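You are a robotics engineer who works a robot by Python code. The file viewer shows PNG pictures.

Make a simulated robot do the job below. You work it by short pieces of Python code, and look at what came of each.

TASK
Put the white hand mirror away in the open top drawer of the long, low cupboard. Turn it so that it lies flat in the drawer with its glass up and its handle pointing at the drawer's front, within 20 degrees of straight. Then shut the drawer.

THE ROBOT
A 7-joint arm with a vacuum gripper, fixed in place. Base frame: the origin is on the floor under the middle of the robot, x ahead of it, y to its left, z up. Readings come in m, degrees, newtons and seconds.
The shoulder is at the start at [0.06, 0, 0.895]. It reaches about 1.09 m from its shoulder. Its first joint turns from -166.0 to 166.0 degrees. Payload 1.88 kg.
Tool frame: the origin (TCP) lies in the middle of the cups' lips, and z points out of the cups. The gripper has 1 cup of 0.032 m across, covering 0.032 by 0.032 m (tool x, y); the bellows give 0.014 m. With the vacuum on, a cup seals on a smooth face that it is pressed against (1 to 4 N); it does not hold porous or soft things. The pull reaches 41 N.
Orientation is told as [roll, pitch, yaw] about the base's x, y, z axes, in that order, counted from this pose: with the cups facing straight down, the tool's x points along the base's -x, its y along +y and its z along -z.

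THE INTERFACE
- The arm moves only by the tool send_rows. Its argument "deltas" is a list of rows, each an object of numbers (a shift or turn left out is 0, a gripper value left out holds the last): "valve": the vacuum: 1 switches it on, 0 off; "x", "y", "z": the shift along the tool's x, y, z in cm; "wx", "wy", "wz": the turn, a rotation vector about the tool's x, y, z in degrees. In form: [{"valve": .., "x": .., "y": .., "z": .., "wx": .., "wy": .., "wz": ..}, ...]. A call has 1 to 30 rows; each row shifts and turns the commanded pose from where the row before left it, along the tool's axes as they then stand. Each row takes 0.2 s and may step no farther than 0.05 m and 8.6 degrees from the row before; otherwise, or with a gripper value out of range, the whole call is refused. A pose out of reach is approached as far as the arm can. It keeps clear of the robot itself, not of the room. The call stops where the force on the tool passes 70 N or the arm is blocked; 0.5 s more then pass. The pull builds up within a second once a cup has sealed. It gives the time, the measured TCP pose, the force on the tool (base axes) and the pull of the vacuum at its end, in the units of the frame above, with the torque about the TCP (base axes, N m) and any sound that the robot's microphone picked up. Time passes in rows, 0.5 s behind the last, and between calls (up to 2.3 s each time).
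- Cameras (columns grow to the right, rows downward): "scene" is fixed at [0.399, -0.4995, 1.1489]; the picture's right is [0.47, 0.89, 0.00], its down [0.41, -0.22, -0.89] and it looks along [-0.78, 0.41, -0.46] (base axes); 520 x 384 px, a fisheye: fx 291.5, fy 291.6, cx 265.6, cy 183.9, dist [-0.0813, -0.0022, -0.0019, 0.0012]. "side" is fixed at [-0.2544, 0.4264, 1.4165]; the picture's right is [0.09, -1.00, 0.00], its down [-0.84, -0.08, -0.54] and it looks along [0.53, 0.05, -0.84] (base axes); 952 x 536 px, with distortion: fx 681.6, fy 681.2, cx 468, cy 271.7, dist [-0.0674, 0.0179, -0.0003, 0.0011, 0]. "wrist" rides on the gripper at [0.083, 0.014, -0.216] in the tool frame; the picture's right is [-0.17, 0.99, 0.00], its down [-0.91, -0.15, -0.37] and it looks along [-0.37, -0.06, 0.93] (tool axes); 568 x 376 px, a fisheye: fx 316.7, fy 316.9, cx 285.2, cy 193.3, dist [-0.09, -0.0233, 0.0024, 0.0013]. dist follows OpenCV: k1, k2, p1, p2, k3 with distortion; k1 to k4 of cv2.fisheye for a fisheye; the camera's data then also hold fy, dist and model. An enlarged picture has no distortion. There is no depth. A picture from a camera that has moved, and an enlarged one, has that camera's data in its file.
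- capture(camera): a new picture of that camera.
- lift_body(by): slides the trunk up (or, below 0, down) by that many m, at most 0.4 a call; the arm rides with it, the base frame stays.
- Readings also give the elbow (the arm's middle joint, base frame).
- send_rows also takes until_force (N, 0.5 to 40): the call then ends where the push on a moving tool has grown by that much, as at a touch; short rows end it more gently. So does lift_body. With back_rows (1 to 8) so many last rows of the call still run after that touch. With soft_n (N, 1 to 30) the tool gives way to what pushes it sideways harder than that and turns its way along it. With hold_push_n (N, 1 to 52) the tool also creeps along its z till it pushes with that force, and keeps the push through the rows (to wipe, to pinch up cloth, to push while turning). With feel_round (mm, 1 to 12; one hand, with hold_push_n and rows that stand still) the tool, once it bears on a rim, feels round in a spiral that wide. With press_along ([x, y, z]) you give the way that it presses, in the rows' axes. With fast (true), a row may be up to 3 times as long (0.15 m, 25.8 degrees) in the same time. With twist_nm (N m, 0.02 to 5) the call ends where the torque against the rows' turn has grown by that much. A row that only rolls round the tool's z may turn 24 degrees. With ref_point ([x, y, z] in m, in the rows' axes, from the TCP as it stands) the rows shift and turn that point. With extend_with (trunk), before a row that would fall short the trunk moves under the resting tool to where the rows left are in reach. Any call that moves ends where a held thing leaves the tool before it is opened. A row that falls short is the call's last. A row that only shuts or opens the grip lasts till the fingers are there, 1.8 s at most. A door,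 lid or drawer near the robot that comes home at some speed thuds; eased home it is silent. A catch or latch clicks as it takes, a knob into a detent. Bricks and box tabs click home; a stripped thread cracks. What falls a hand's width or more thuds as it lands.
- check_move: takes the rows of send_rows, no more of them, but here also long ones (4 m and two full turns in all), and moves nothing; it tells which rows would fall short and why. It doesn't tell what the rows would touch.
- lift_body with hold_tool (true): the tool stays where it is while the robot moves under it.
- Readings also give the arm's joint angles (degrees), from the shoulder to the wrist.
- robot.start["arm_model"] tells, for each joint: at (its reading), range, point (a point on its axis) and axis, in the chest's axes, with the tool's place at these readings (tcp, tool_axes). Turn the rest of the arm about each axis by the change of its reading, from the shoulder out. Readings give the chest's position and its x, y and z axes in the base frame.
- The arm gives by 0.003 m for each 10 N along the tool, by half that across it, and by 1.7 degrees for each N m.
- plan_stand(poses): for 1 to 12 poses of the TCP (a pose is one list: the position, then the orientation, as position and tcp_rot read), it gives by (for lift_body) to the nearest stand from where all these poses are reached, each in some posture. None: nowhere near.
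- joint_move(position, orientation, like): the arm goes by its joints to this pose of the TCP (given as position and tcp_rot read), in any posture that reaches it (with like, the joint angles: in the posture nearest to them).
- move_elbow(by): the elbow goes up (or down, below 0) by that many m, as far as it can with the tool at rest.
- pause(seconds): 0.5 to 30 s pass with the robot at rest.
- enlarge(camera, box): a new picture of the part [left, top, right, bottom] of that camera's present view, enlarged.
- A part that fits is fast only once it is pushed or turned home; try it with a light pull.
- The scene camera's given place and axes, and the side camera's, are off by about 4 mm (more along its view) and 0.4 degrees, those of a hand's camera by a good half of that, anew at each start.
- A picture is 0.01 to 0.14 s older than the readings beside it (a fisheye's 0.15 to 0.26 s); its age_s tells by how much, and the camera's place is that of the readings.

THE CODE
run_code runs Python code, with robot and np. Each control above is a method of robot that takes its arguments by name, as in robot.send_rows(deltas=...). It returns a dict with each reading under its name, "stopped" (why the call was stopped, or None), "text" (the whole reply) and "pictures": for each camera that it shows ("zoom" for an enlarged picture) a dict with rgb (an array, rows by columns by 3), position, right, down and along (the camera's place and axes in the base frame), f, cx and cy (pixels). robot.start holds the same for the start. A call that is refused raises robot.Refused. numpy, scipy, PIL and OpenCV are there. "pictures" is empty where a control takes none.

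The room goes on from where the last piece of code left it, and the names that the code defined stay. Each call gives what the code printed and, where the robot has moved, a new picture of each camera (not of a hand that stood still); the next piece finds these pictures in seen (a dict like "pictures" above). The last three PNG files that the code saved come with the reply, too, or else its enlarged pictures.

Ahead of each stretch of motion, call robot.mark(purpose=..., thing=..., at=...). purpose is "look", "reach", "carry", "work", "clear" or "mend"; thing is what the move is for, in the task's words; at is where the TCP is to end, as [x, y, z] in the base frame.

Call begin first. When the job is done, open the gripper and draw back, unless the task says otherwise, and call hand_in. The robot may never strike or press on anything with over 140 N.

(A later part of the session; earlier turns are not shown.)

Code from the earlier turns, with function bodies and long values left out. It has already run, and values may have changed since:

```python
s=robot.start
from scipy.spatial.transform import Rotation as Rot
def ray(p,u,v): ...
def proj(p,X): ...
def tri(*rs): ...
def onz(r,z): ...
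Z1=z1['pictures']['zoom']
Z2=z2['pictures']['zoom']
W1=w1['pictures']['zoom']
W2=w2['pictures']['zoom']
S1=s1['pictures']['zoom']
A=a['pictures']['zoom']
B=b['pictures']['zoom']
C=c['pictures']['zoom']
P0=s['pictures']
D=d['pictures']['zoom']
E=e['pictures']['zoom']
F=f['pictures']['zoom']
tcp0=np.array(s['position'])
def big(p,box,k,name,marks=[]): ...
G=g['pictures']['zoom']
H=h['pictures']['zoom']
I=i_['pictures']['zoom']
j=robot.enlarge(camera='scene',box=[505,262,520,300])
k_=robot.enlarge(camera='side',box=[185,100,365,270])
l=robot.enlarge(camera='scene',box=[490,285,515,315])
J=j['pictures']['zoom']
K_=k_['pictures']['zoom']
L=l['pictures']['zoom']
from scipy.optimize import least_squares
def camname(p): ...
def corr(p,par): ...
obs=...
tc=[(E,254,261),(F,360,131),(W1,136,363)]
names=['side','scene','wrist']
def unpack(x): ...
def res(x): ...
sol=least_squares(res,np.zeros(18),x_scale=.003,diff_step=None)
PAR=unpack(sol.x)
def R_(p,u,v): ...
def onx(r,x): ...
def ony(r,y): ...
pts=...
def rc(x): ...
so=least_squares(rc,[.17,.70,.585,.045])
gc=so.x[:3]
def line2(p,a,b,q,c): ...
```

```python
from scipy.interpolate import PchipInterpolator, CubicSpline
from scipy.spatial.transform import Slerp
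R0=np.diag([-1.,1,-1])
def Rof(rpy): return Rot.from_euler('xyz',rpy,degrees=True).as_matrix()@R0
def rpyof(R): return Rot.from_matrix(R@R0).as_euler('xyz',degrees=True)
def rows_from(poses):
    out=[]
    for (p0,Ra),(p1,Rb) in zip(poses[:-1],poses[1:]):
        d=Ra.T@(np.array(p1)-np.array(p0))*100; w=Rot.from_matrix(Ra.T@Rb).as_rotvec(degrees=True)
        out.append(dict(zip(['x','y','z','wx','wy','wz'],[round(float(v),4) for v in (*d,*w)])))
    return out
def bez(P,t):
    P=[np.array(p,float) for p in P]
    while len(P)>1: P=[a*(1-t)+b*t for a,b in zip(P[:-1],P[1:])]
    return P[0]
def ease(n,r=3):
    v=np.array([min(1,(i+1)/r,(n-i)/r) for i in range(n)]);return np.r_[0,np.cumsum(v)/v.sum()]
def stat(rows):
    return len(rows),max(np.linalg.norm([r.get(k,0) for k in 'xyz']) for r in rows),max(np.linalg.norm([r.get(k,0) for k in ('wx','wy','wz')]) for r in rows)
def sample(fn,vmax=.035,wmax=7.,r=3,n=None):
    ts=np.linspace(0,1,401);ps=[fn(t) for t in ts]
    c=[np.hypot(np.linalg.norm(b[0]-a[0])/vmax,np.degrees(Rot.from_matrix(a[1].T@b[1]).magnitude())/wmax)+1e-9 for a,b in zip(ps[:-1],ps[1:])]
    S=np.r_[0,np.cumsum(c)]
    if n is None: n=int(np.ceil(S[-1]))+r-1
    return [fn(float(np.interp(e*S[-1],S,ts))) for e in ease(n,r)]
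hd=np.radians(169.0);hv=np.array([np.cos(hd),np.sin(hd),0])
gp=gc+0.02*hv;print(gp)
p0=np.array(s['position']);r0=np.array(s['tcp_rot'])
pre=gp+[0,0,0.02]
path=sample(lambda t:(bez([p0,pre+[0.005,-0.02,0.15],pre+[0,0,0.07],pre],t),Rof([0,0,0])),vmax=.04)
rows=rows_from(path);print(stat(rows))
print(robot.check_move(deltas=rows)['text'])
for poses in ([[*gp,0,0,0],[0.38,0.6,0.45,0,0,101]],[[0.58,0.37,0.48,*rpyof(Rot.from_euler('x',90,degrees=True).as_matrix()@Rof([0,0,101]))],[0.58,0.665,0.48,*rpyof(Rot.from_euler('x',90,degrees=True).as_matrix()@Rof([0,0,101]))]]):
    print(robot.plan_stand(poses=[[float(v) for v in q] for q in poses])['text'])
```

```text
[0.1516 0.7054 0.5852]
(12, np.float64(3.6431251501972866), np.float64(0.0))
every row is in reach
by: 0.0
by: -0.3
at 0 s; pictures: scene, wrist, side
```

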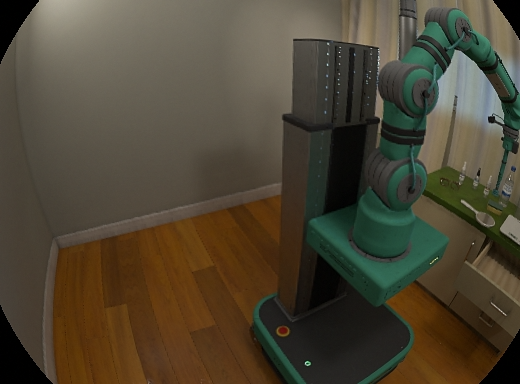

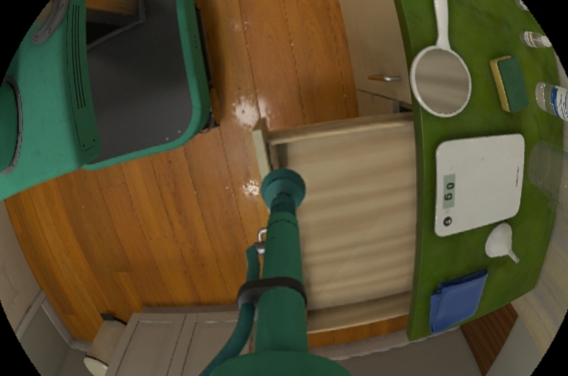

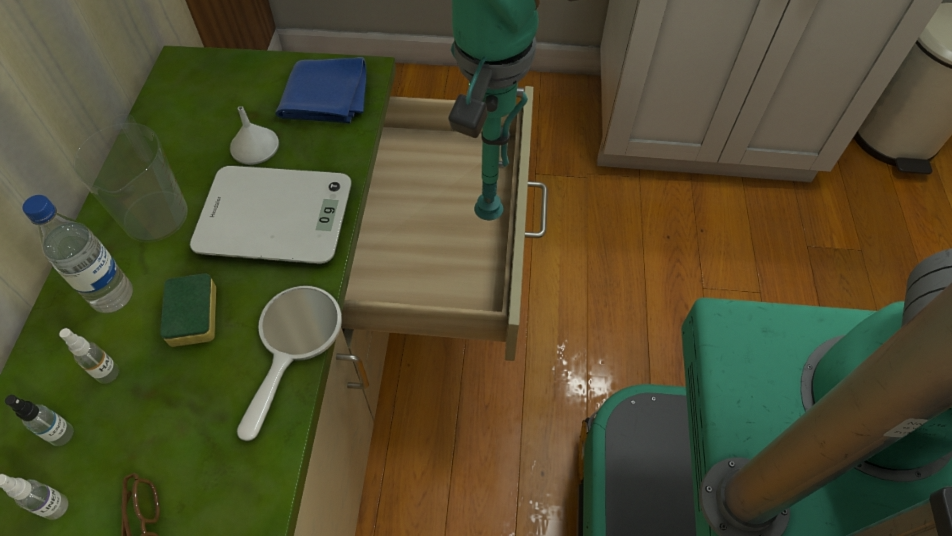

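```python
AM=s['arm_model'];q0=np.array(AM['at']);rng=np.array(AM['range']);PT=np.array(AM['point']);AX=np.array(AM['axis']);AX/=np.linalg.norm(AX,axis=1)[:,None]
ch=np.array(s['chest position'])
def fk(q,dz=0):
    R=np.eye(3);t=np.zeros(3);pts=[]
    for i in range(7):
        pts.append(R@PT[i]+t)
        Ri=Rot.from_rotvec(AX[i]*np.radians(q[i]-q0[i])).as_matrix()
        t=R@(PT[i]-Ri@PT[i])+t;R=R@Ri
    o=ch+[0,0,dz]
    return R@np.array(AM['tcp'])+t+o,R@np.array(AM['tool_axes']).T,np.array(pts)+o
def ik(p,R,qs,dz=0,axis_only=False):
    def f(q):
        a,b,_=fk(q,dz)
        e=(b[:,2]-R[:,2]) if axis_only else Rot.from_matrix(R.T@b).as_rotvec()
        return np.r_[(a-p)*100,e*30,(q-qs)*.001]
    so=least_squares(f,np.clip(qs,rng[:,0]+.1,rng[:,1]-.1),bounds=(rng[:,0],rng[:,1]))
    return so.x,np.linalg.norm(so.fun[:6])
np.set_printoptions(precision=3,suppress=True,linewidth=160)
qg,e_=ik(gp,Rof([0,0,0]),q0);print(qg,e_)
qp,e_=ik(np.array([.38,.6,.45]),Rof([0,0,101]),qg);print(qp,e_)
for dz in (0,-.1,-.2,-.3):
  for x in (0.36,0.58):
    q=qp
    for tilt in (30,45,60,75,90):
        Rr=Rot.from_euler('x',tilt,degrees=True).as_matrix()@Rof([0,0,101])
        q,e1=ik(np.array([x,.37,.49]),Rr,q,dz)
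        q2,e2=ik(np.array([x,.665,.49]),Rr,q,dz)
        print(dz,x,tilt,q.round(0),round(e1,2),q2.round(0),round(e2,2))
```

```text
[-82.576  53.614  15.427  50.794 -19.59   70.808  63.021] 0.00034001217575111933
[-61.875  60.747  18.141  54.82  -14.364  54.049 -53.395] 0.0004324422178008761
0 0.36 30 [ -36.  -13.   95.   70.   63.   29. -138.] 0.0 [-60.  36.  53.  51.  42.  23. -89.] 0.0
0 0.36 45 [ -27.   -7.   95.   72.   82.   45. -172.] 0.77 [ -56.   30.   69.   47.   95.   27. -146.] 0.0
0 0.36 60 [ -21.    2.   95.   62.   72.   60. -172.] 5.78 [ -53.   31.   83.   35.  111.   44. -172.] 0.0
0 0.36 75 [ -17.   15.   95.   48.   64.   74. -172.] 10.79 [ -50.   45.   95.    3.  105.   58. -172.] 2.12
0 0.36 90 [ -14.   52.   95.    2.   57.   98. -172.] 14.98 [ -48.   53.   89.    2.  103.   70. -172.] 6.84
0 0.58 30 [ -23.   30.   57.   55.   40.   42. -131.] 0.0 [-44.  69.  23.  29.  20.  48. -91.] 0.0
0 0.58 45 [ -16.   31.   66.   49.   57.   53. -156.] 0.0 [ -41.   62.   36.   31.   54.   42. -121.] 0.0
0 0.58 60 [ -11.   37.   74.   36.   62.   69. -172.] 0.0 [ -37.   64.   47.   22.   76.   51. -147.] 0.0
0 0.58 75 [  -8.   50.   88.    2.   60.   86. -172.] 1.4 [ -35.   76.   53.    2.   85.   63. -158.] 0.0
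0 0.58 90 [  -8.   64.   75.    2.   61.   96. -172.] 6.27 [ -35.   95.   36.    2.   93.   77. -171.] 0.0
-0.1 0.36 30 [ -36.  -20.   79.   87.   50.   33. -125.] 0.0 [-60.  25.  50.  58.  29.  29. -79.] 0.0
-0.1 0.36 45 [ -27.  -28.   95.   82.   69.   46. -156.] 0.0 [ -56.   16.   69.   53.   78.   27. -128.] 0.0
-0.1 0.36 60 [ -21.  -20.   95.   79.   73.   61. -172.] 2.72 [ -53.   14.   82.   48.  106.   41. -164.] 0.0
-0.1 0.36 75 [ -17.  -13.   95.   71.   68.   73. -172.] 8.31 [ -50.   20.   95.   29.  106.   57. -172.] 1.77
-0.1 0.36 90 [ -15.   -2.   95.   60.   64.   84. -172.] 13.84 [ -47.   42.   95.    2.  101.   72. -172.] 5.32
-0.1 0.58 30 [ -23.   24.   45.   70.   35.   46. -127.] 0.0 [-44.  59.  20.  39.  17.  52. -89.] 0.0
-0.1 0.58 45 [ -16.   23.   54.   66.   54.   55. -153.] 0.0 [ -41.   51.   32.   44.   50.   44. -117.] 0.0
-0.1 0.58 60 [ -11.   27.   60.   61.   62.   69. -172.] 0.0 [ -37.   50.   41.   42.   76.   51. -147.] 0.0
-0.1 0.58 75 [  -8.   29.   95.   13.   60.   88. -172.] 0.15 [ -35.   55.   67.    7.   83.   62. -154.] 0.0
-0.1 0.58 90 [  -8.   40.   94.    2.   62.   97. -172.] 4.03 [ -35.   69.   59.    2.   93.   76. -169.] 0.0
-0.2 0.36 30 [ -36.  -16.   52.  104.   41.   37. -117.] 0.0 [-60.  23.  34.  71.  22.  35. -74.] 0.0
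-0.2 0.36 45 [ -27.  -26.   69.  100.   63.   47. -149.] 0.0 [ -56.   12.   51.   71.   69.   28. -118.] 0.0
-0.2 0.36 60 [ -19.  -29.   84.   95.   72.   64. -172.] 0.0 [ -53.    4.   71.   63.  100.   39. -155.] 0.0
-0.2 0.36 75 [ -16.  -33.   95.   85.   69.   76. -172.] 4.52 [ -51.    1.   94.   45.  109.   55. -172.] 0.0
-0.2 0.36 90 [ -15.  -28.   95.   81.   68.   84. -172.] 10.39 [ -48.   14.   95.   30.  104.   69. -172.] 4.56
-0.2 0.58 30 [ -23.   20.   32.   79.   27.   52. -121.] 0.0 [-45.  54.  13.  45.  12.  59. -87.] 0.0
-0.2 0.58 45 [ -16.   18.   40.   79.   48.   58. -146.] 0.0 [ -41.   45.   23.   53.   44.   47. -111.] 0.0
-0.2 0.58 60 [ -11.   20.   46.   76.   59.   70. -167.] 0.0 [ -37.   42.   32.   55.   72.   51. -142.] 0.0
-0.2 0.58 75 [  -8.   13.   85.   40.   60.   88. -172.] 0.0 [ -35.   39.   63.   25.   83.   62. -154.] 0.0
-0.2 0.58 90 [  -7.   28.   95.    8.   60.  102. -172.] 2.53 [ -35.   50.   72.    5.   92.   74. -163.] 0.0
-0.3 0.36 30 [ -36.  -12.   28.  114.   28.   45. -106.] 0.0 [-60.  23.  18.  78.  13.  44. -69.] 0.0
-0.3 0.36 45 [ -27.  -20.   41.  114.   54.   50. -138.] 0.0 [ -56.   14.   29.   85.   54.   31. -104.] 0.0
-0.3 0.36 60 [ -19.  -23.   53.  113.   68.   65. -166.] 0.0 [ -53.    6.   46.   83.   94.   38. -148.] 0.0
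-0.3 0.36 75 [ -14.  -47.   95.   91.   67.   82. -172.] 0.05 [ -51.   -9.   84.   58.  105.   51. -163.] 0.0
-0.3 0.36 90 [ -14.  -46.   95.   91.   70.   88. -172.] 5.94 [ -49.   -5.   95.   45.  108.   66. -172.] 2.13
-0.3 0.58 30 [ -23.   17.   21.   82.   19.   62. -115.] 0.0 [-45.  53.   5.  43.   5.  70. -85.] 0.0
-0.3 0.58 45 [ -16.   15.   28.   85.   40.   63. -137.] 0.0 [ -41.   42.   15.   56.   35.   53. -103.] 0.0
-0.3 0.58 60 [ -11.   16.   34.   85.   54.   73. -159.] 0.0 [ -38.   37.   23.   62.   65.   52. -132.] 0.0
-0.3 0.58 75 [  -8.   11.   59.   68.   60.   88. -172.] 0.0 [ -35.   32.   45.   49.   82.   62. -153.] 0.0
-0.3 0.58 90 [  -7.    7.   95.   28.   62.  102. -172.] 0.67 [ -35.   34.   72.   18.   91.   73. -160.] 0.0
at 0 s; pictures: none, as the robot has not moved
```

```python
def show(r):
    print(r['text'])
robot.mark(purpose='reach',thing='white hand mirror',at=[float(v) for v in gp])
r=robot.send_rows(deltas=rows);show(r)
zz=robot.enlarge(camera='wrist',box=[170,0,400,290]);ZW=zz['pictures']['zoom']
print({k:(v if k!='rgb' else v.shape) for k,v in ZW.items()})
```

```text
clock: 3.4
position: [0.1512, 0.7058, 0.6065]
tcp_rot: [-0.2, 0.0, 0.1]
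contact_force: [-1.2, 0.0, 0.0]
torque: [-0.02, -0.01, 0.01]
pull: 0.1
joint angles: [-82.6, 50.7, 18.1, 48.8, -20.5, 73.5, 62.1]
elbow: [0.1036, 0.3506, 1.054]
joints allow a turn about the tool's z of: [110.0, -230.0]
trunk travel left (down, up): [-0.338, 0.252]
chest position: [-0.0002, 0.0026, 0.8939]
chest axes: [[1.0, 0.0, 0.0002], [0.0, 1.0, -0.0018], [-0.0002, 0.0018, 1.0]]
{'position': array([0.069, 0.721, 0.821]), 'right': array([ 0.165,  0.986, -0.003]), 'down': array([ 0.914, -0.152,  0.375]), 'along': array([ 0.37 , -0.064, -0.927]), 'f': 495.8, 'cx': 284.2, 'cy': 399.6, 'age_s': 0.198, 'rgb': (568, 568, 3)}
at 3 s; pictures: scene, wrist, side, 025_zoom.png
```

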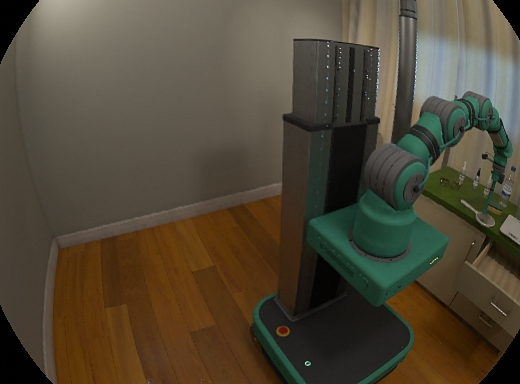

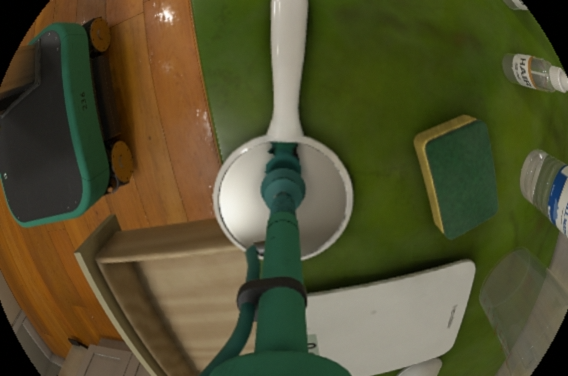

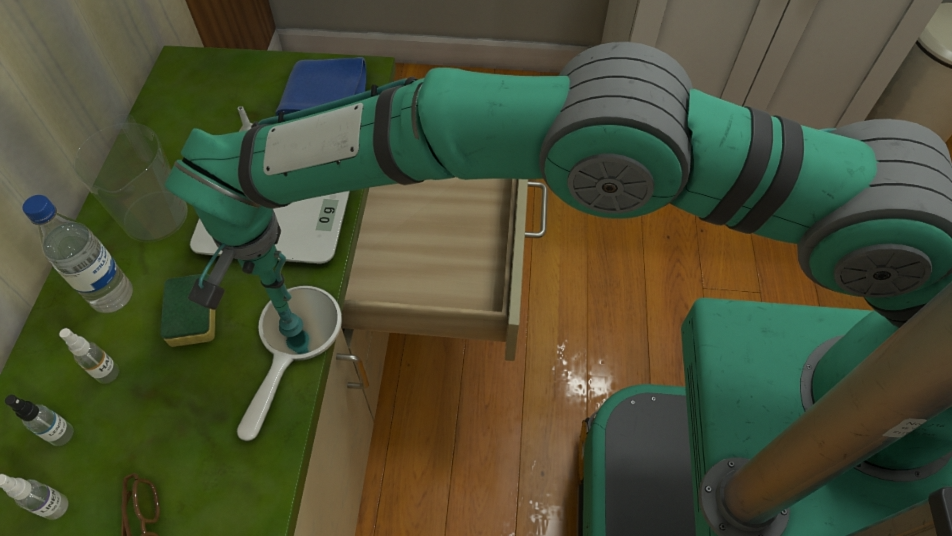

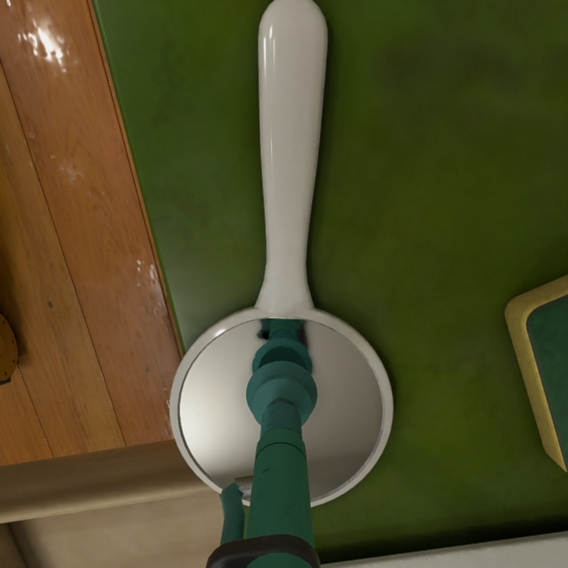

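```python
for uv in [(179,410),(383,410),(285,318),(294,2),(286,270)]: print(onz(R_(ZW,*uv),0.585))
rows=[{'z':0.5,'valve':1}]*3+[{'z':0.3,'valve':1}]*7
r=robot.send_rows(deltas=rows,until_force=3.5);show(r)
```

```text
[0.159 0.65  0.585]
[0.177 0.754 0.585]
[0.121 0.712 0.585]
[0.    0.736 0.585]
[0.099 0.716 0.585]
clock: 4.9
position: [0.1523, 0.7033, 0.5917]
tcp_rot: [-0.2, -0.1, 0.1]
contact_force: [0.0, 0.4, -1.8]
torque: [0.0, 0.0, -0.01]
pull: 40.6
joint angles: [-82.5, 51.8, 18.6, 48.4, -20.1, 72.2, 62.5]
elbow: [0.1066, 0.3549, 1.0466]
joints allow a turn about the tool's z of: [110.0, -230.0]
trunk travel left (down, up): [-0.338, 0.252]
chest position: [-0.0001, 0.0, 0.8934]
chest axes: [[1.0, 0.0, 0.0005], [0.0, 1.0, -0.0005], [-0.0005, 0.0005, 1.0]]
stopped in row 5: the force on the tool changed by as much as was asked; the commanded pose now lies on the row's line, as far along as the tool got
at 5 s; pictures: scene, wrist, side
```

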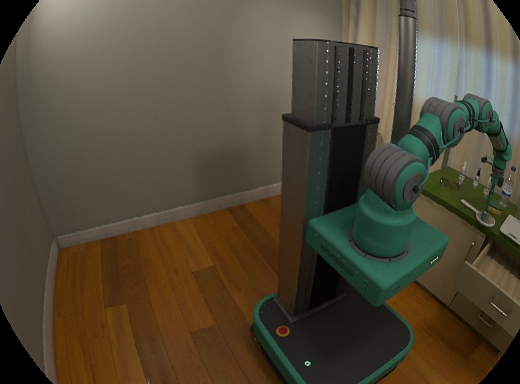

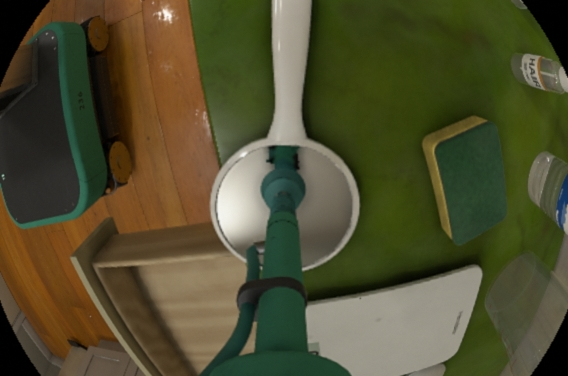

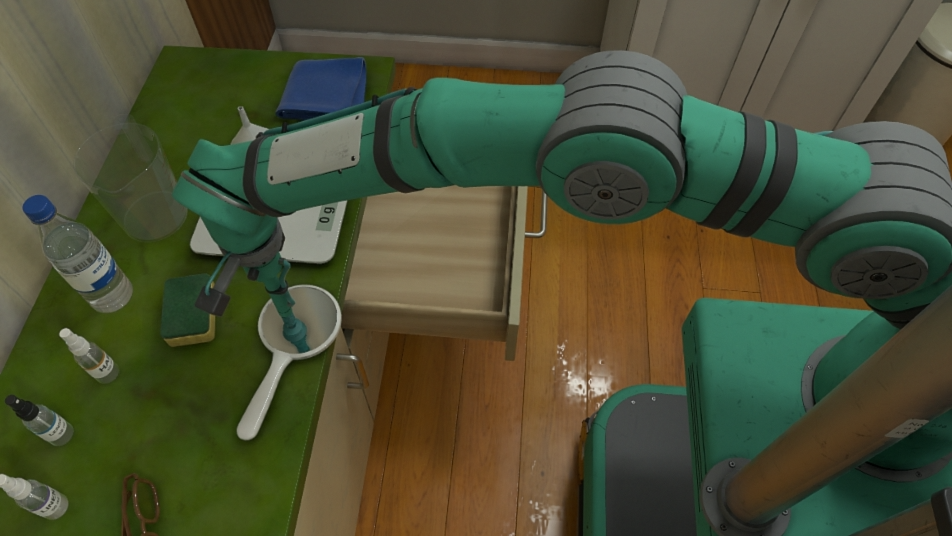

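```python
def sstep(t,a,b):
    u=np.clip((t-a)/(b-a),0,1);return u*u*(3-2*u)
p0=np.array(r['position'])
p1=np.array([0.405,0.563,0.60])
path=sample(lambda t:(bez([p0,p0+[0,0,0.085],p1+[0,0,0.09],p1],t),Rof([0,0,56*sstep(t,.1,.95)])),vmax=.032,wmax=7)
rows=rows_from(path);print(stat(rows))
ck=robot.check_move(deltas=rows)['text'];print(ck)
assert 'every row is in reach' in ck
robot.mark(purpose='carry',thing='white hand mirror',at=[0.39,0.605,0.455])
r=robot.send_rows(deltas=rows);show(r)
zz=robot.enlarge(camera='wrist',box=[120,0,450,320]);ZW=zz['pictures']['zoom']
zz=robot.enlarge(camera='scene',box=[480,225,520,275]);ZS=zz['pictures']['zoom']
```

```text
(16, np.float64(2.8565469889361177), np.float64(5.0125))
every row is in reach
clock: 9.1
position: [0.4035, 0.5641, 0.6002]
tcp_rot: [-0.3, -0.1, 55.8]
contact_force: [0.6, 0.5, -1.4]
torque: [0.02, 0.02, 0.0]
pull: 40.8
joint angles: [-58.7, 41.5, 21.9, 62.3, -17.5, 63.6, -14.2]
elbow: [0.2298, 0.2781, 1.0982]
joints allow a turn about the tool's z of: [190.0, -150.0]
trunk travel left (down, up): [-0.338, 0.252]
chest position: [-0.0, 0.0, 0.8934]
chest axes: [[1.0, 0.0, 0.0005], [0.0, 1.0, -0.0005], [-0.0005, 0.0005, 1.0]]
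at 9 s; pictures: scene, wrist, side, 031_zoom.png, 032_zoom.png
```

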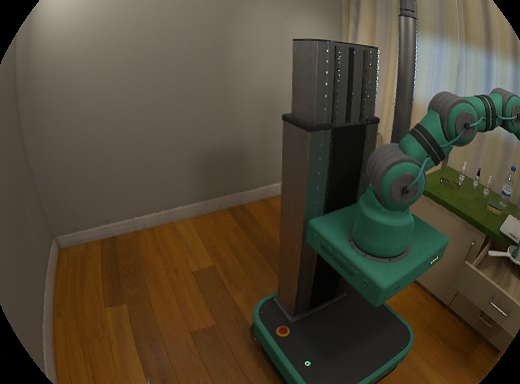

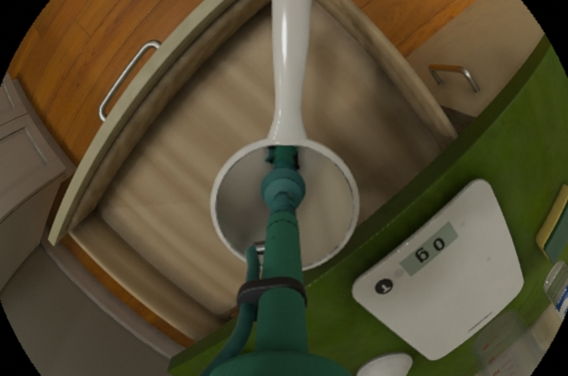

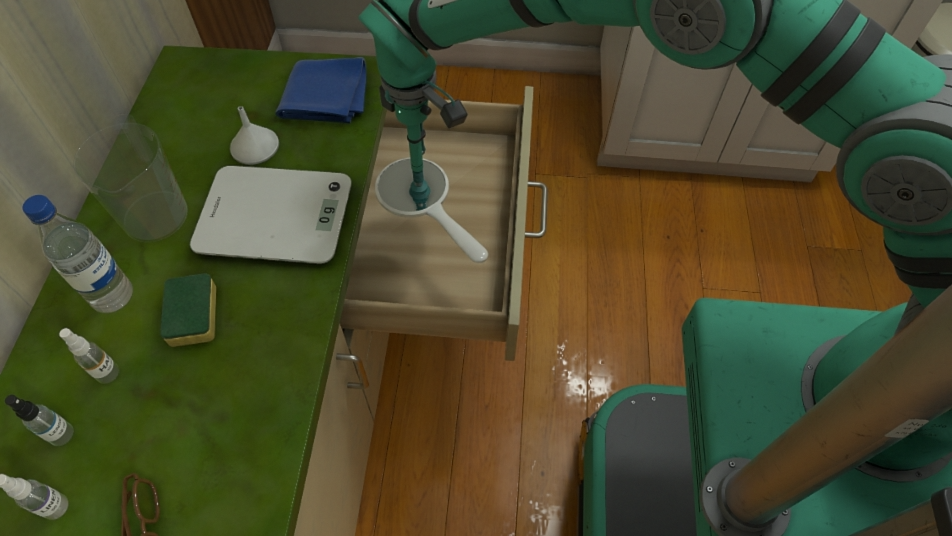

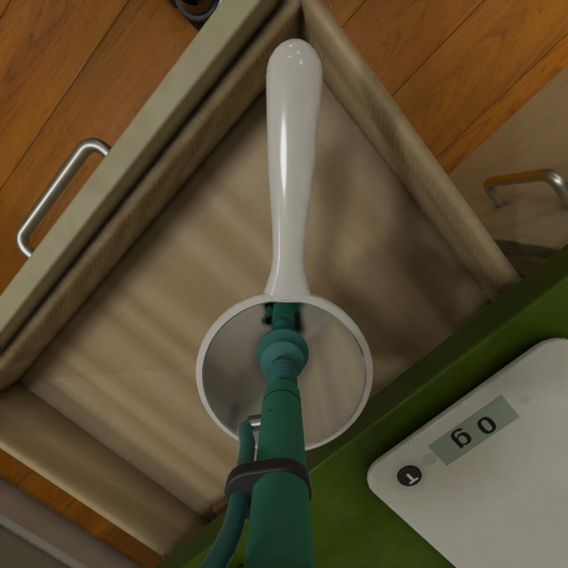

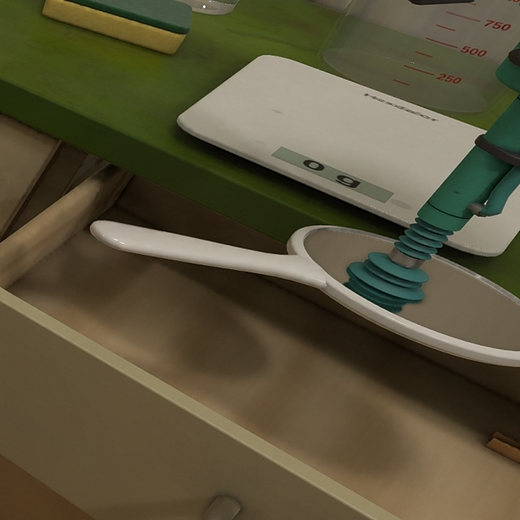

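```python
SD=seen['side']
tip=tri(R_(ZW,295,39),R_(ZS,90,228),R_(SD,485,260));print('tip',tip)
tcp=np.array(r['position'])
ring=np.array([onz(R_(ZW,*uv),0.595)[:2] for uv in [(196,371),(373,371),(240,300),(335,439),(222,427),(340,309)]])
so=least_squares(lambda x:np.linalg.norm(ring-x[:2],axis=1)-x[2],[.41,.58,.058]);print(so.x,so.fun)
hc=so.x[:2];tp=onz(R_(ZW,295,39),tip[0][2])[:2]
head=np.degrees(np.arctan2(*(tp-hc)[::-1]));print('heading',head,np.linalg.norm(tp-hc))
print('floor far-front corner',tri(R_(ZW,22,383),R_(SD,514,135)))
print('T',onz(R_(ZW,410,476),0.5944),'boxc',onz(R_(ZW,301,3),0.512))
yawf=r['tcp_rot'][2]+(-90-head);print(yawf)
p0=tcp.copy();y0=r['tcp_rot'][2]
pf=np.array([0.39,0.603,0.468])
def fn(t):
    p=bez([p0,[p0[0],p0[1],0.50],[p0[0],p0[1],0.485],[p0[0],p0[1]+.01,0.485],pf+[0,0,0.012],pf],t)
    return p,Rof([0,0,y0+(yawf-y0)*sstep(t,.4,1.0)])
path=sample(fn,vmax=.022,wmax=7)
for p,R in path:
    a=np.radians(rpyof(R)[2]-y0);M=np.array([[np.cos(a),-np.sin(a)],[np.sin(a),np.cos(a)]])
    print(p,round(rpyof(R)[2],1),'tip',p[:2]+M@(tp-tcp[:2]),'head edge',round((p[:2]+M@(hc-tcp[:2]))[1]+.058,3))
rows=rows_from(path);print(stat(rows));print(robot.check_move(deltas=rows)['text'])
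```

```text
tip (array([0.289, 0.454, 0.593]), [0.0022961155569291495, 0.00278403173924854, 0.0008311644914151743])
[0.419 0.579 0.058] [-0.    -0.     0.001  0.001 -0.001 -0.   ]
heading -135.28429606907903 0.17881943441208922
floor far-front corner (array([0.704, 0.427, 0.424]), [0.0004059964664532321, 0.00040599646645331314])
T [0.407 0.701 0.594] boxc [0.256 0.424 0.512]
101.08429606907903
[0.404 0.564 0.6  ] 55.8 tip [0.292 0.453] head edge 0.637
[0.403 0.564 0.593] 55.8 tip [0.292 0.453] head edge 0.637
[0.403 0.564 0.579] 55.8 tip [0.292 0.453] head edge 0.637
[0.403 0.564 0.557] 55.8 tip [0.292 0.454] head edge 0.637
[0.403 0.565 0.536] 55.8 tip [0.292 0.454] head edge 0.638
[0.403 0.566 0.515] 55.8 tip [0.292 0.455] head edge 0.639
[0.402 0.571 0.495] 56.2 tip [0.291 0.46 ] head edge 0.644
[0.4   0.577 0.487] 62.2 tip [0.301 0.455] head edge 0.652
[0.399 0.581 0.484] 68.7 tip [0.314 0.449] head edge 0.658
[0.397 0.586 0.482] 75.3 tip [0.329 0.444] head edge 0.663
[0.396 0.59  0.48 ] 81.9 tip [0.344 0.441] head edge 0.668
[0.394 0.594 0.478] 88.5 tip [0.36  0.441] head edge 0.673
[0.392 0.599 0.475] 95.1 tip [0.375 0.442] head edge 0.678
[0.391 0.602 0.472] 99.4 tip [0.386 0.445] head edge 0.681
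[0.39  0.603 0.468] 101.1 tip [0.39  0.446] head edge 0.683
(14, np.float64(2.136220690846337), np.float64(6.6098))
every row is in reach
at 9 s; pictures: scene, wrist, side
```

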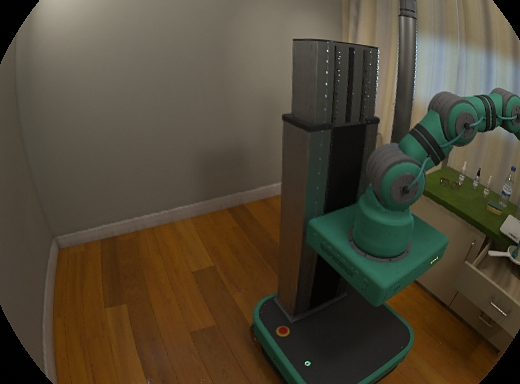

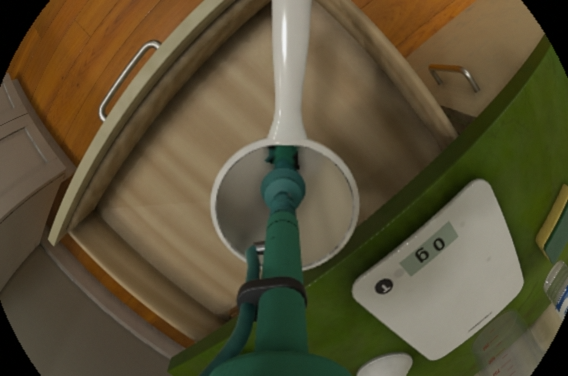

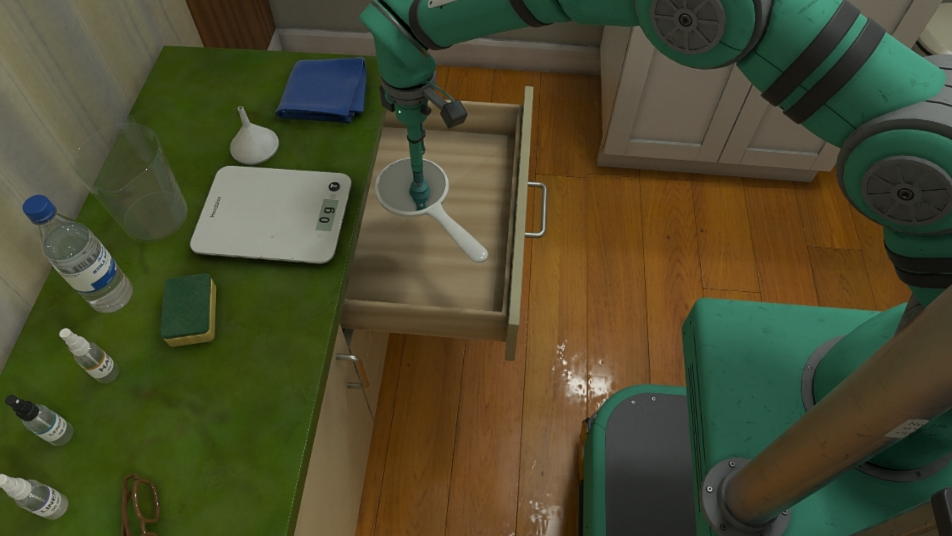

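```python
robot.mark(purpose='carry',thing='white hand mirror',at=[0.39,0.603,0.455])
r=robot.send_rows(deltas=rows);show(r)
assert r['stopped'] is None and r['pull']>30 and np.linalg.norm(r['contact_force'])<4
r=robot.send_rows(deltas=[{'z':0.25}]*14,until_force=3.0);show(r)
zz=robot.enlarge(camera='wrist',box=[120,0,450,320]);ZW=zz['pictures']['zoom']
zz=robot.enlarge(camera='scene',box=[480,240,520,290]);ZS=zz['pictures']['zoom']
zz=robot.enlarge(camera='side',box=[340,180,540,310]);ZD=zz['pictures']['zoom']
```

```text
clock: 12.5
position: [0.391, 0.6031, 0.4672]
tcp_rot: [-0.3, -0.1, 101.0]
contact_force: [0.0, -0.4, -2.0]
torque: [0.0, -0.02, 0.02]
pull: 40.6
joint angles: [-61.3, 59.2, 20.0, 51.9, -15.3, 56.8, -54.7]
elbow: [0.2392, 0.3282, 0.9923]
joints allow a turn about the tool's z of: [230.0, -110.0]
trunk travel left (down, up): [-0.338, 0.252]
chest position: [-0.0, 0.0, 0.8934]
chest axes: [[1.0, 0.0, 0.0004], [0.0, 1.0, -0.0005], [-0.0004, 0.0005, 1.0]]
clock: 14.7
position: [0.391, 0.6028, 0.451]
tcp_rot: [-0.3, -0.1, 101.0]
contact_force: [0.7, -0.3, -1.0]
torque: [0.01, 0.04, 0.03]
pull: 41.0
joint angles: [-61.4, 61.0, 20.0, 50.9, -15.1, 55.9, -54.4]
elbow: [0.2405, 0.3271, 0.9845]
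joints allow a turn about the tool's z of: [230.0, -110.0]
trunk travel left (down, up): [-0.338, 0.252]
chest position: [-0.0, 0.0, 0.8934]
chest axes: [[1.0, 0.0, 0.0005], [0.0, 1.0, -0.0005], [-0.0005, 0.0005, 1.0]]
stopped in row 8: the force on the tool changed by as much as was asked; the commanded pose now lies on the row's line, as far along as the tool got
at 15 s; pictures: scene, wrist, side, 038_zoom.png, 039_zoom.png, 040_zoom.png
```

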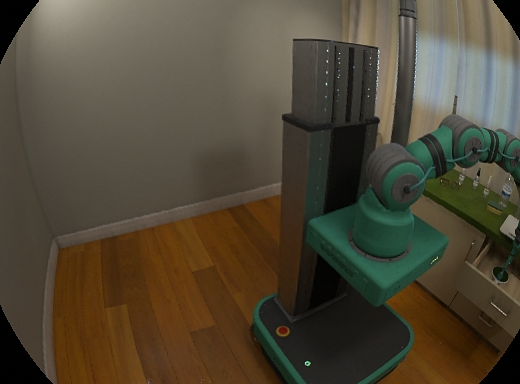

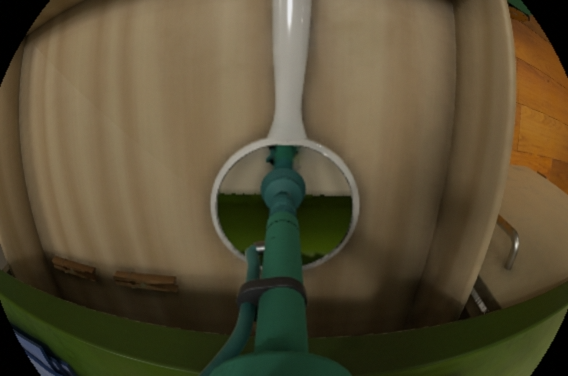

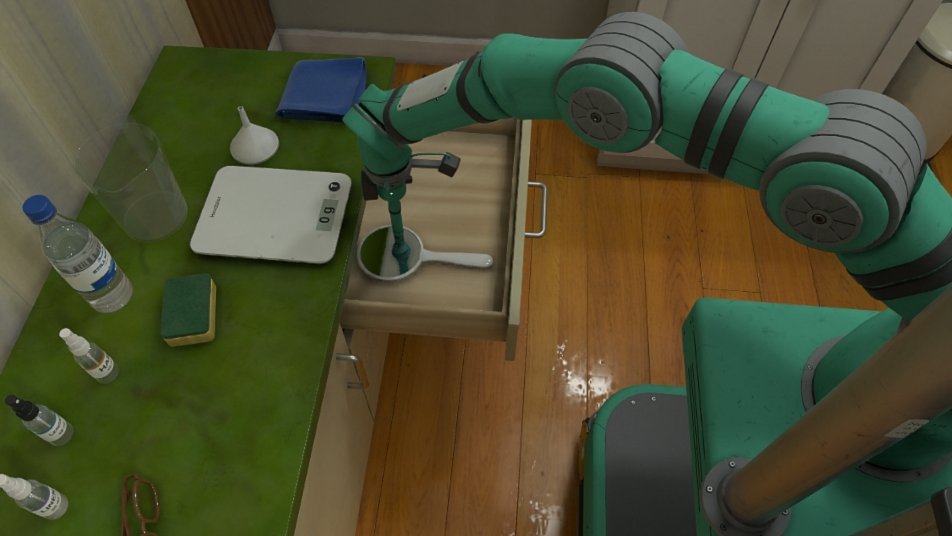

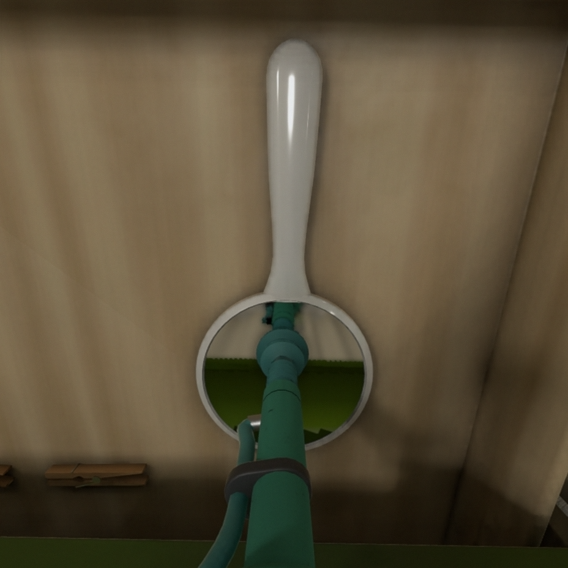

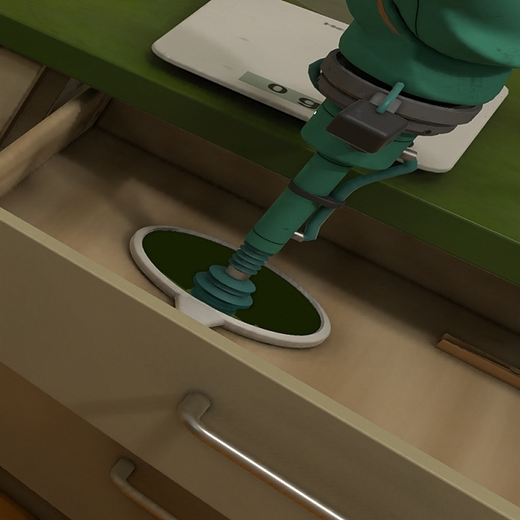

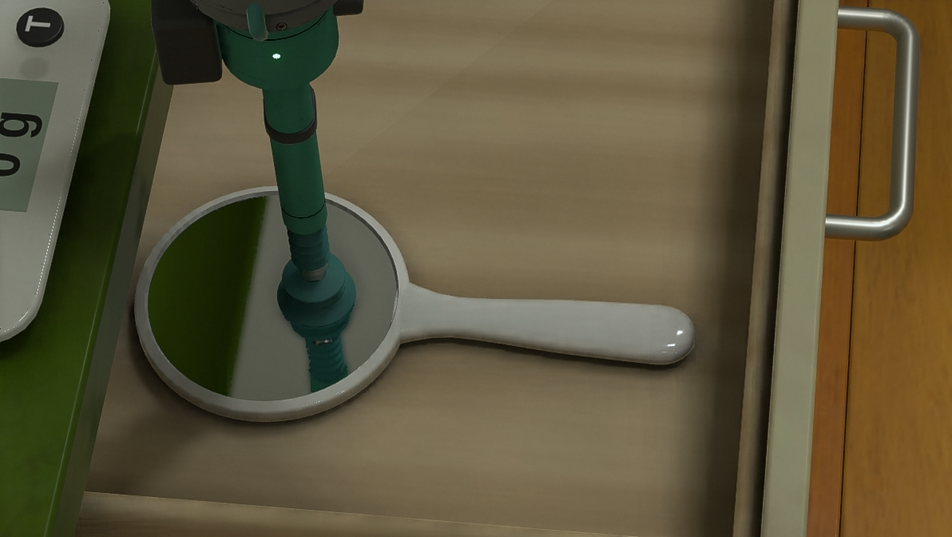

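```python
print('peg',tri(R_(ZS,437,348),R_(ZW,147,464)),tri(R_(J,308,224),R_(ZW,147,464)))
print('near floor line',line2(ZW,(484,380),(560,50),G,(110,328)),line2(ZW,(484,380),(560,50),G,(233,238)))
print('tip',tri(R_(ZW,295,39),R_(ZD,695,336)))
print('neck',tri(R_(ZW,286,302),R_(ZD,399,313),R_(ZS,203,305)))
for x in (0.36,0.37,0.38): print('block',onx(R_(ZD,162,83),x),onx(R_(ZD,221,81),x))
zz=robot.enlarge(camera='scene',box=[490,258,515,288]);ZS2=zz['pictures']['zoom']
zz=robot.enlarge(camera='side',box=[340,150,440,230]);ZD2=zz['pictures']['zoom']
zz=robot.enlarge(camera='wrist',box=[40,240,200,320]);ZW2=zz['pictures']['zoom']
```

```text
peg (array([0.492, 0.701, 0.436]), [0.000922415579029251, 0.0009224155790294483]) (array([0.491, 0.7  , 0.438]), [0.0010224073172322595, 0.0010224073172322885])
near floor line [0.25  0.607 0.431] [0.256 0.765 0.446]
tip (array([0.389, 0.445, 0.443]), [0.0010271161503017851, 0.001027116150301761])
neck (array([0.388, 0.571, 0.445]), [0.002143240300444351, 0.0020804195086467953, 0.0011153398084909074])
block [0.36  0.641 0.623] [0.36  0.619 0.626]
block [0.37  0.644 0.61 ] [0.37  0.622 0.614]
block [0.38  0.648 0.597] [0.38  0.625 0.601]
at 15 s; pictures: 042_zoom.png, 043_zoom.png, 044_zoom.png
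```

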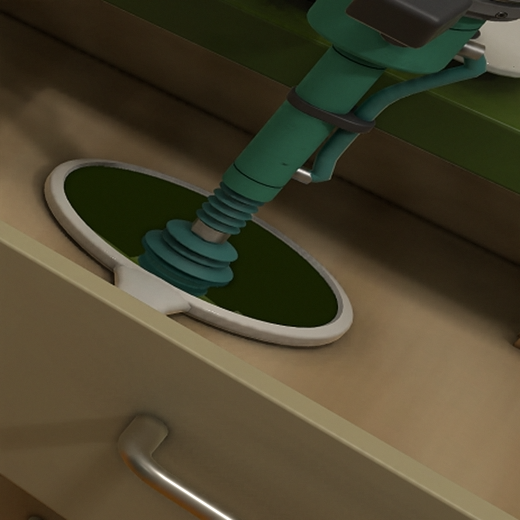

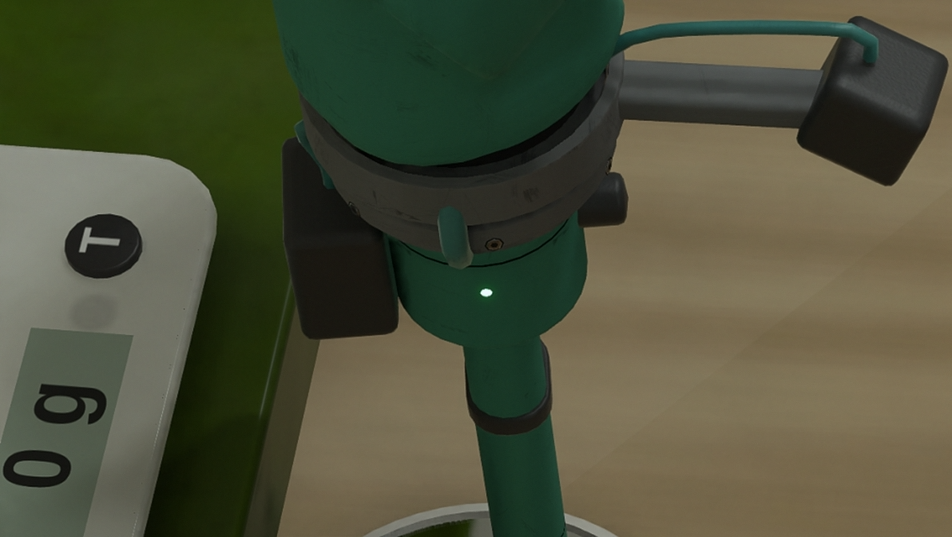

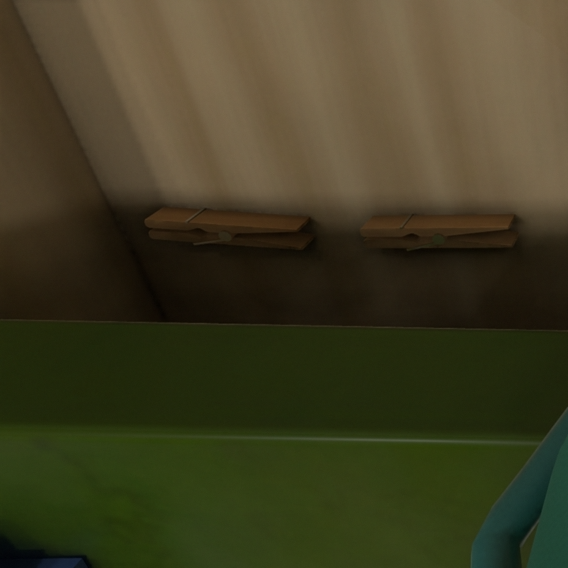

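```python
p0=np.array(r['position']);Ra=Rof([0,0,r['tcp_rot'][2]])
print('cabinet',onz(R_(seen['side'],598,165),0))
for tilt,yw in ((60,60),(65,55),(70,50)):
    Rp=Rot.from_euler('x',tilt,degrees=True).as_matrix()@Rof([0,0,yw])
    pp=np.array([0.575,0.368,0.49])
    sl=Slerp([0,1],Rot.from_matrix([Ra,Rp]))
    def fn(t):
        return bez([p0,p0+[0,0,0.13],[0.44,0.52,0.64],[0.56,0.34,0.66],[0.575,0.335,0.53],pp],t),sl(sstep(t,.1,.95)).as_matrix()
    path=sample(fn,vmax=.04,wmax=7.5)
    rows=rows_from(path);print(tilt,stat(rows))
    push=rows_from([(pp+[0,d_,0],Rp) for d_ in np.linspace(0,.31,8)])
    print(robot.check_move(deltas=rows+push)['text'])
    q=np.array(r['joint angles'])
    for p,R in path+[(pp+[0,d_,0],Rp) for d_ in (.1,.2,.3)]:
        q,e_=ik(p,R,q)
        if tilt==60 or p[2]<.495: print(p,'cam',p+R@[.083,.014,-.216],q.round(0),round(e_,2))
```

```text
cabinet [ 1.024  0.192 -0.   ]
60 (19, np.float64(3.7529863375717207), np.float64(5.732416960584776))
every row is in reach
[0.391 0.603 0.451] cam [0.393 0.519 0.667] [-61.  61.  20.  51. -15.  56. -55.] 0.0
[0.391 0.602 0.464] cam [0.393 0.518 0.68 ] [-61.  60.  20.  52. -15.  57. -55.] 0.0
[0.393 0.6   0.488] cam [0.395 0.515 0.704] [-61.  57.  20.  54. -16.  58. -56.] 0.0
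[0.399 0.589 0.524] cam [0.402 0.504 0.74 ] [-60.  52.  20.  57. -16.  59. -57.] 0.0
[0.41  0.572 0.553] cam [0.413 0.48  0.766] [-58.  46.  22.  62. -13.  58. -59.] 0.0
[0.423 0.552 0.574] cam [0.427 0.448 0.781] [-55.  41.  23.  66.  -8.  54. -62.] 0.0
[0.437 0.531 0.588] cam [0.441 0.414 0.789] [-51.  36.  26.  70.  -2.  51. -66.] 0.0
[0.45  0.51  0.599] cam [0.454 0.38  0.791] [-47.  32.  28.  74.   5.  48. -71.] 0.0
[0.464 0.489 0.605] cam [0.466 0.345 0.787] [-43.  29.  30.  76.  13.  46. -78.] 0.0
[0.478 0.468 0.609] cam [0.478 0.312 0.779] [-38.  26.  33.  78.  22.  45. -86.] 0.0
[0.491 0.449 0.609] cam [0.488 0.28  0.768] [-34.  24.  36.  78.  30.  45. -95.] 0.0
[0.505 0.43  0.607] cam [0.497 0.249 0.752] [ -30.   23.   39.   78.   38.   47. -103.] 0.0
[0.518 0.412 0.603] cam [0.505 0.221 0.733] [ -25.   23.   42.   78.   45.   49. -111.] 0.0
[0.53  0.395 0.595] cam [0.511 0.195 0.711] [ -21.   24.   44.   77.   51.   53. -119.] 0.0
[0.542 0.38  0.584] cam [0.515 0.173 0.684] [ -18.   26.   46.   75.   55.   56. -125.] 0.0
[0.554 0.367 0.57 ] cam [0.518 0.154 0.654] [ -14.   29.   48.   72.   59.   61. -131.] 0.0
[0.564 0.358 0.55 ] cam [0.52  0.141 0.619] [ -12.   33.   50.   69.   62.   65. -136.] 0.0
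[0.572 0.356 0.523] cam [0.52  0.137 0.579] [ -10.   39.   50.   65.   65.   68. -140.] 0.0
[0.575 0.361 0.501] cam [0.521 0.142 0.552] [ -10.   43.   50.   62.   67.   69. -141.] 0.0
[0.575 0.368 0.49 ] cam [0.521 0.148 0.542] [ -11.   45.   50.   61.   68.   68. -141.] 0.0
[0.575 0.468 0.49 ] cam [0.521 0.248 0.542] [ -21.   49.   47.   56.   77.   63. -135.] 0.0
[0.575 0.568 0.49 ] cam [0.521 0.348 0.542] [ -30.   56.   41.   50.   82.   57. -127.] 0.0
[0.575 0.668 0.49 ] cam [0.521 0.448 0.542] [ -38.   67.   31.   41.   83.   50. -114.] 0.0
65 (19, np.float64(3.895833269019607), np.float64(6.135185398991623))
every row is in reach
[0.391 0.603 0.451] cam [0.393 0.519 0.667] [-61.  61.  20.  51. -15.  56. -55.] 0.0
[0.391 0.602 0.464] cam [0.393 0.518 0.68 ] [-61.  60.  20.  52. -15.  57. -55.] 0.0
[0.393 0.599 0.49 ] cam [0.395 0.515 0.706] [-61.  56.  20.  54. -16.  58. -56.] 0.0
[0.575 0.368 0.49 ] cam [0.516 0.147 0.527] [ -10.   49.   49.   60.   68.   74. -141.] 0.0
[0.575 0.468 0.49 ] cam [0.516 0.247 0.527] [ -20.   52.   46.   56.   78.   69. -136.] 0.0
[0.575 0.568 0.49 ] cam [0.516 0.347 0.527] [ -29.   59.   41.   49.   84.   63. -128.] 0.0
[0.575 0.668 0.49 ] cam [0.516 0.447 0.527] [ -37.   69.   31.   40.   87.   56. -117.] 0.0
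70 (20, np.float64(3.8264269782657556), np.float64(6.160795016878909))
every row is in reach
[0.391 0.603 0.451] cam [0.393 0.519 0.667] [-61.  61.  20.  51. -15.  56. -55.] 0.0
[0.391 0.602 0.464] cam [0.393 0.518 0.68 ] [-61.  60.  20.  52. -15.  57. -55.] 0.0
[0.393 0.599 0.489] cam [0.395 0.515 0.705] [-61.  57.  20.  54. -16.  58. -56.] 0.0
[0.575 0.368 0.49 ] cam [0.511 0.146 0.513] [  -9.   53.   48.   58.   68.   81. -140.] 0.0
[0.575 0.468 0.49 ] cam [0.511 0.246 0.513] [ -19.   56.   45.   54.   78.   75. -135.] 0.0
[0.575 0.568 0.49 ] cam [0.511 0.346 0.513] [ -28.   62.   39.   48.   86.   69. -128.] 0.0
[0.575 0.668 0.49 ] cam [0.511 0.446 0.513] [ -36.   72.   30.   39.   90.   61. -118.] 0.0
at 15 s; pictures: scene, wrist, side
```

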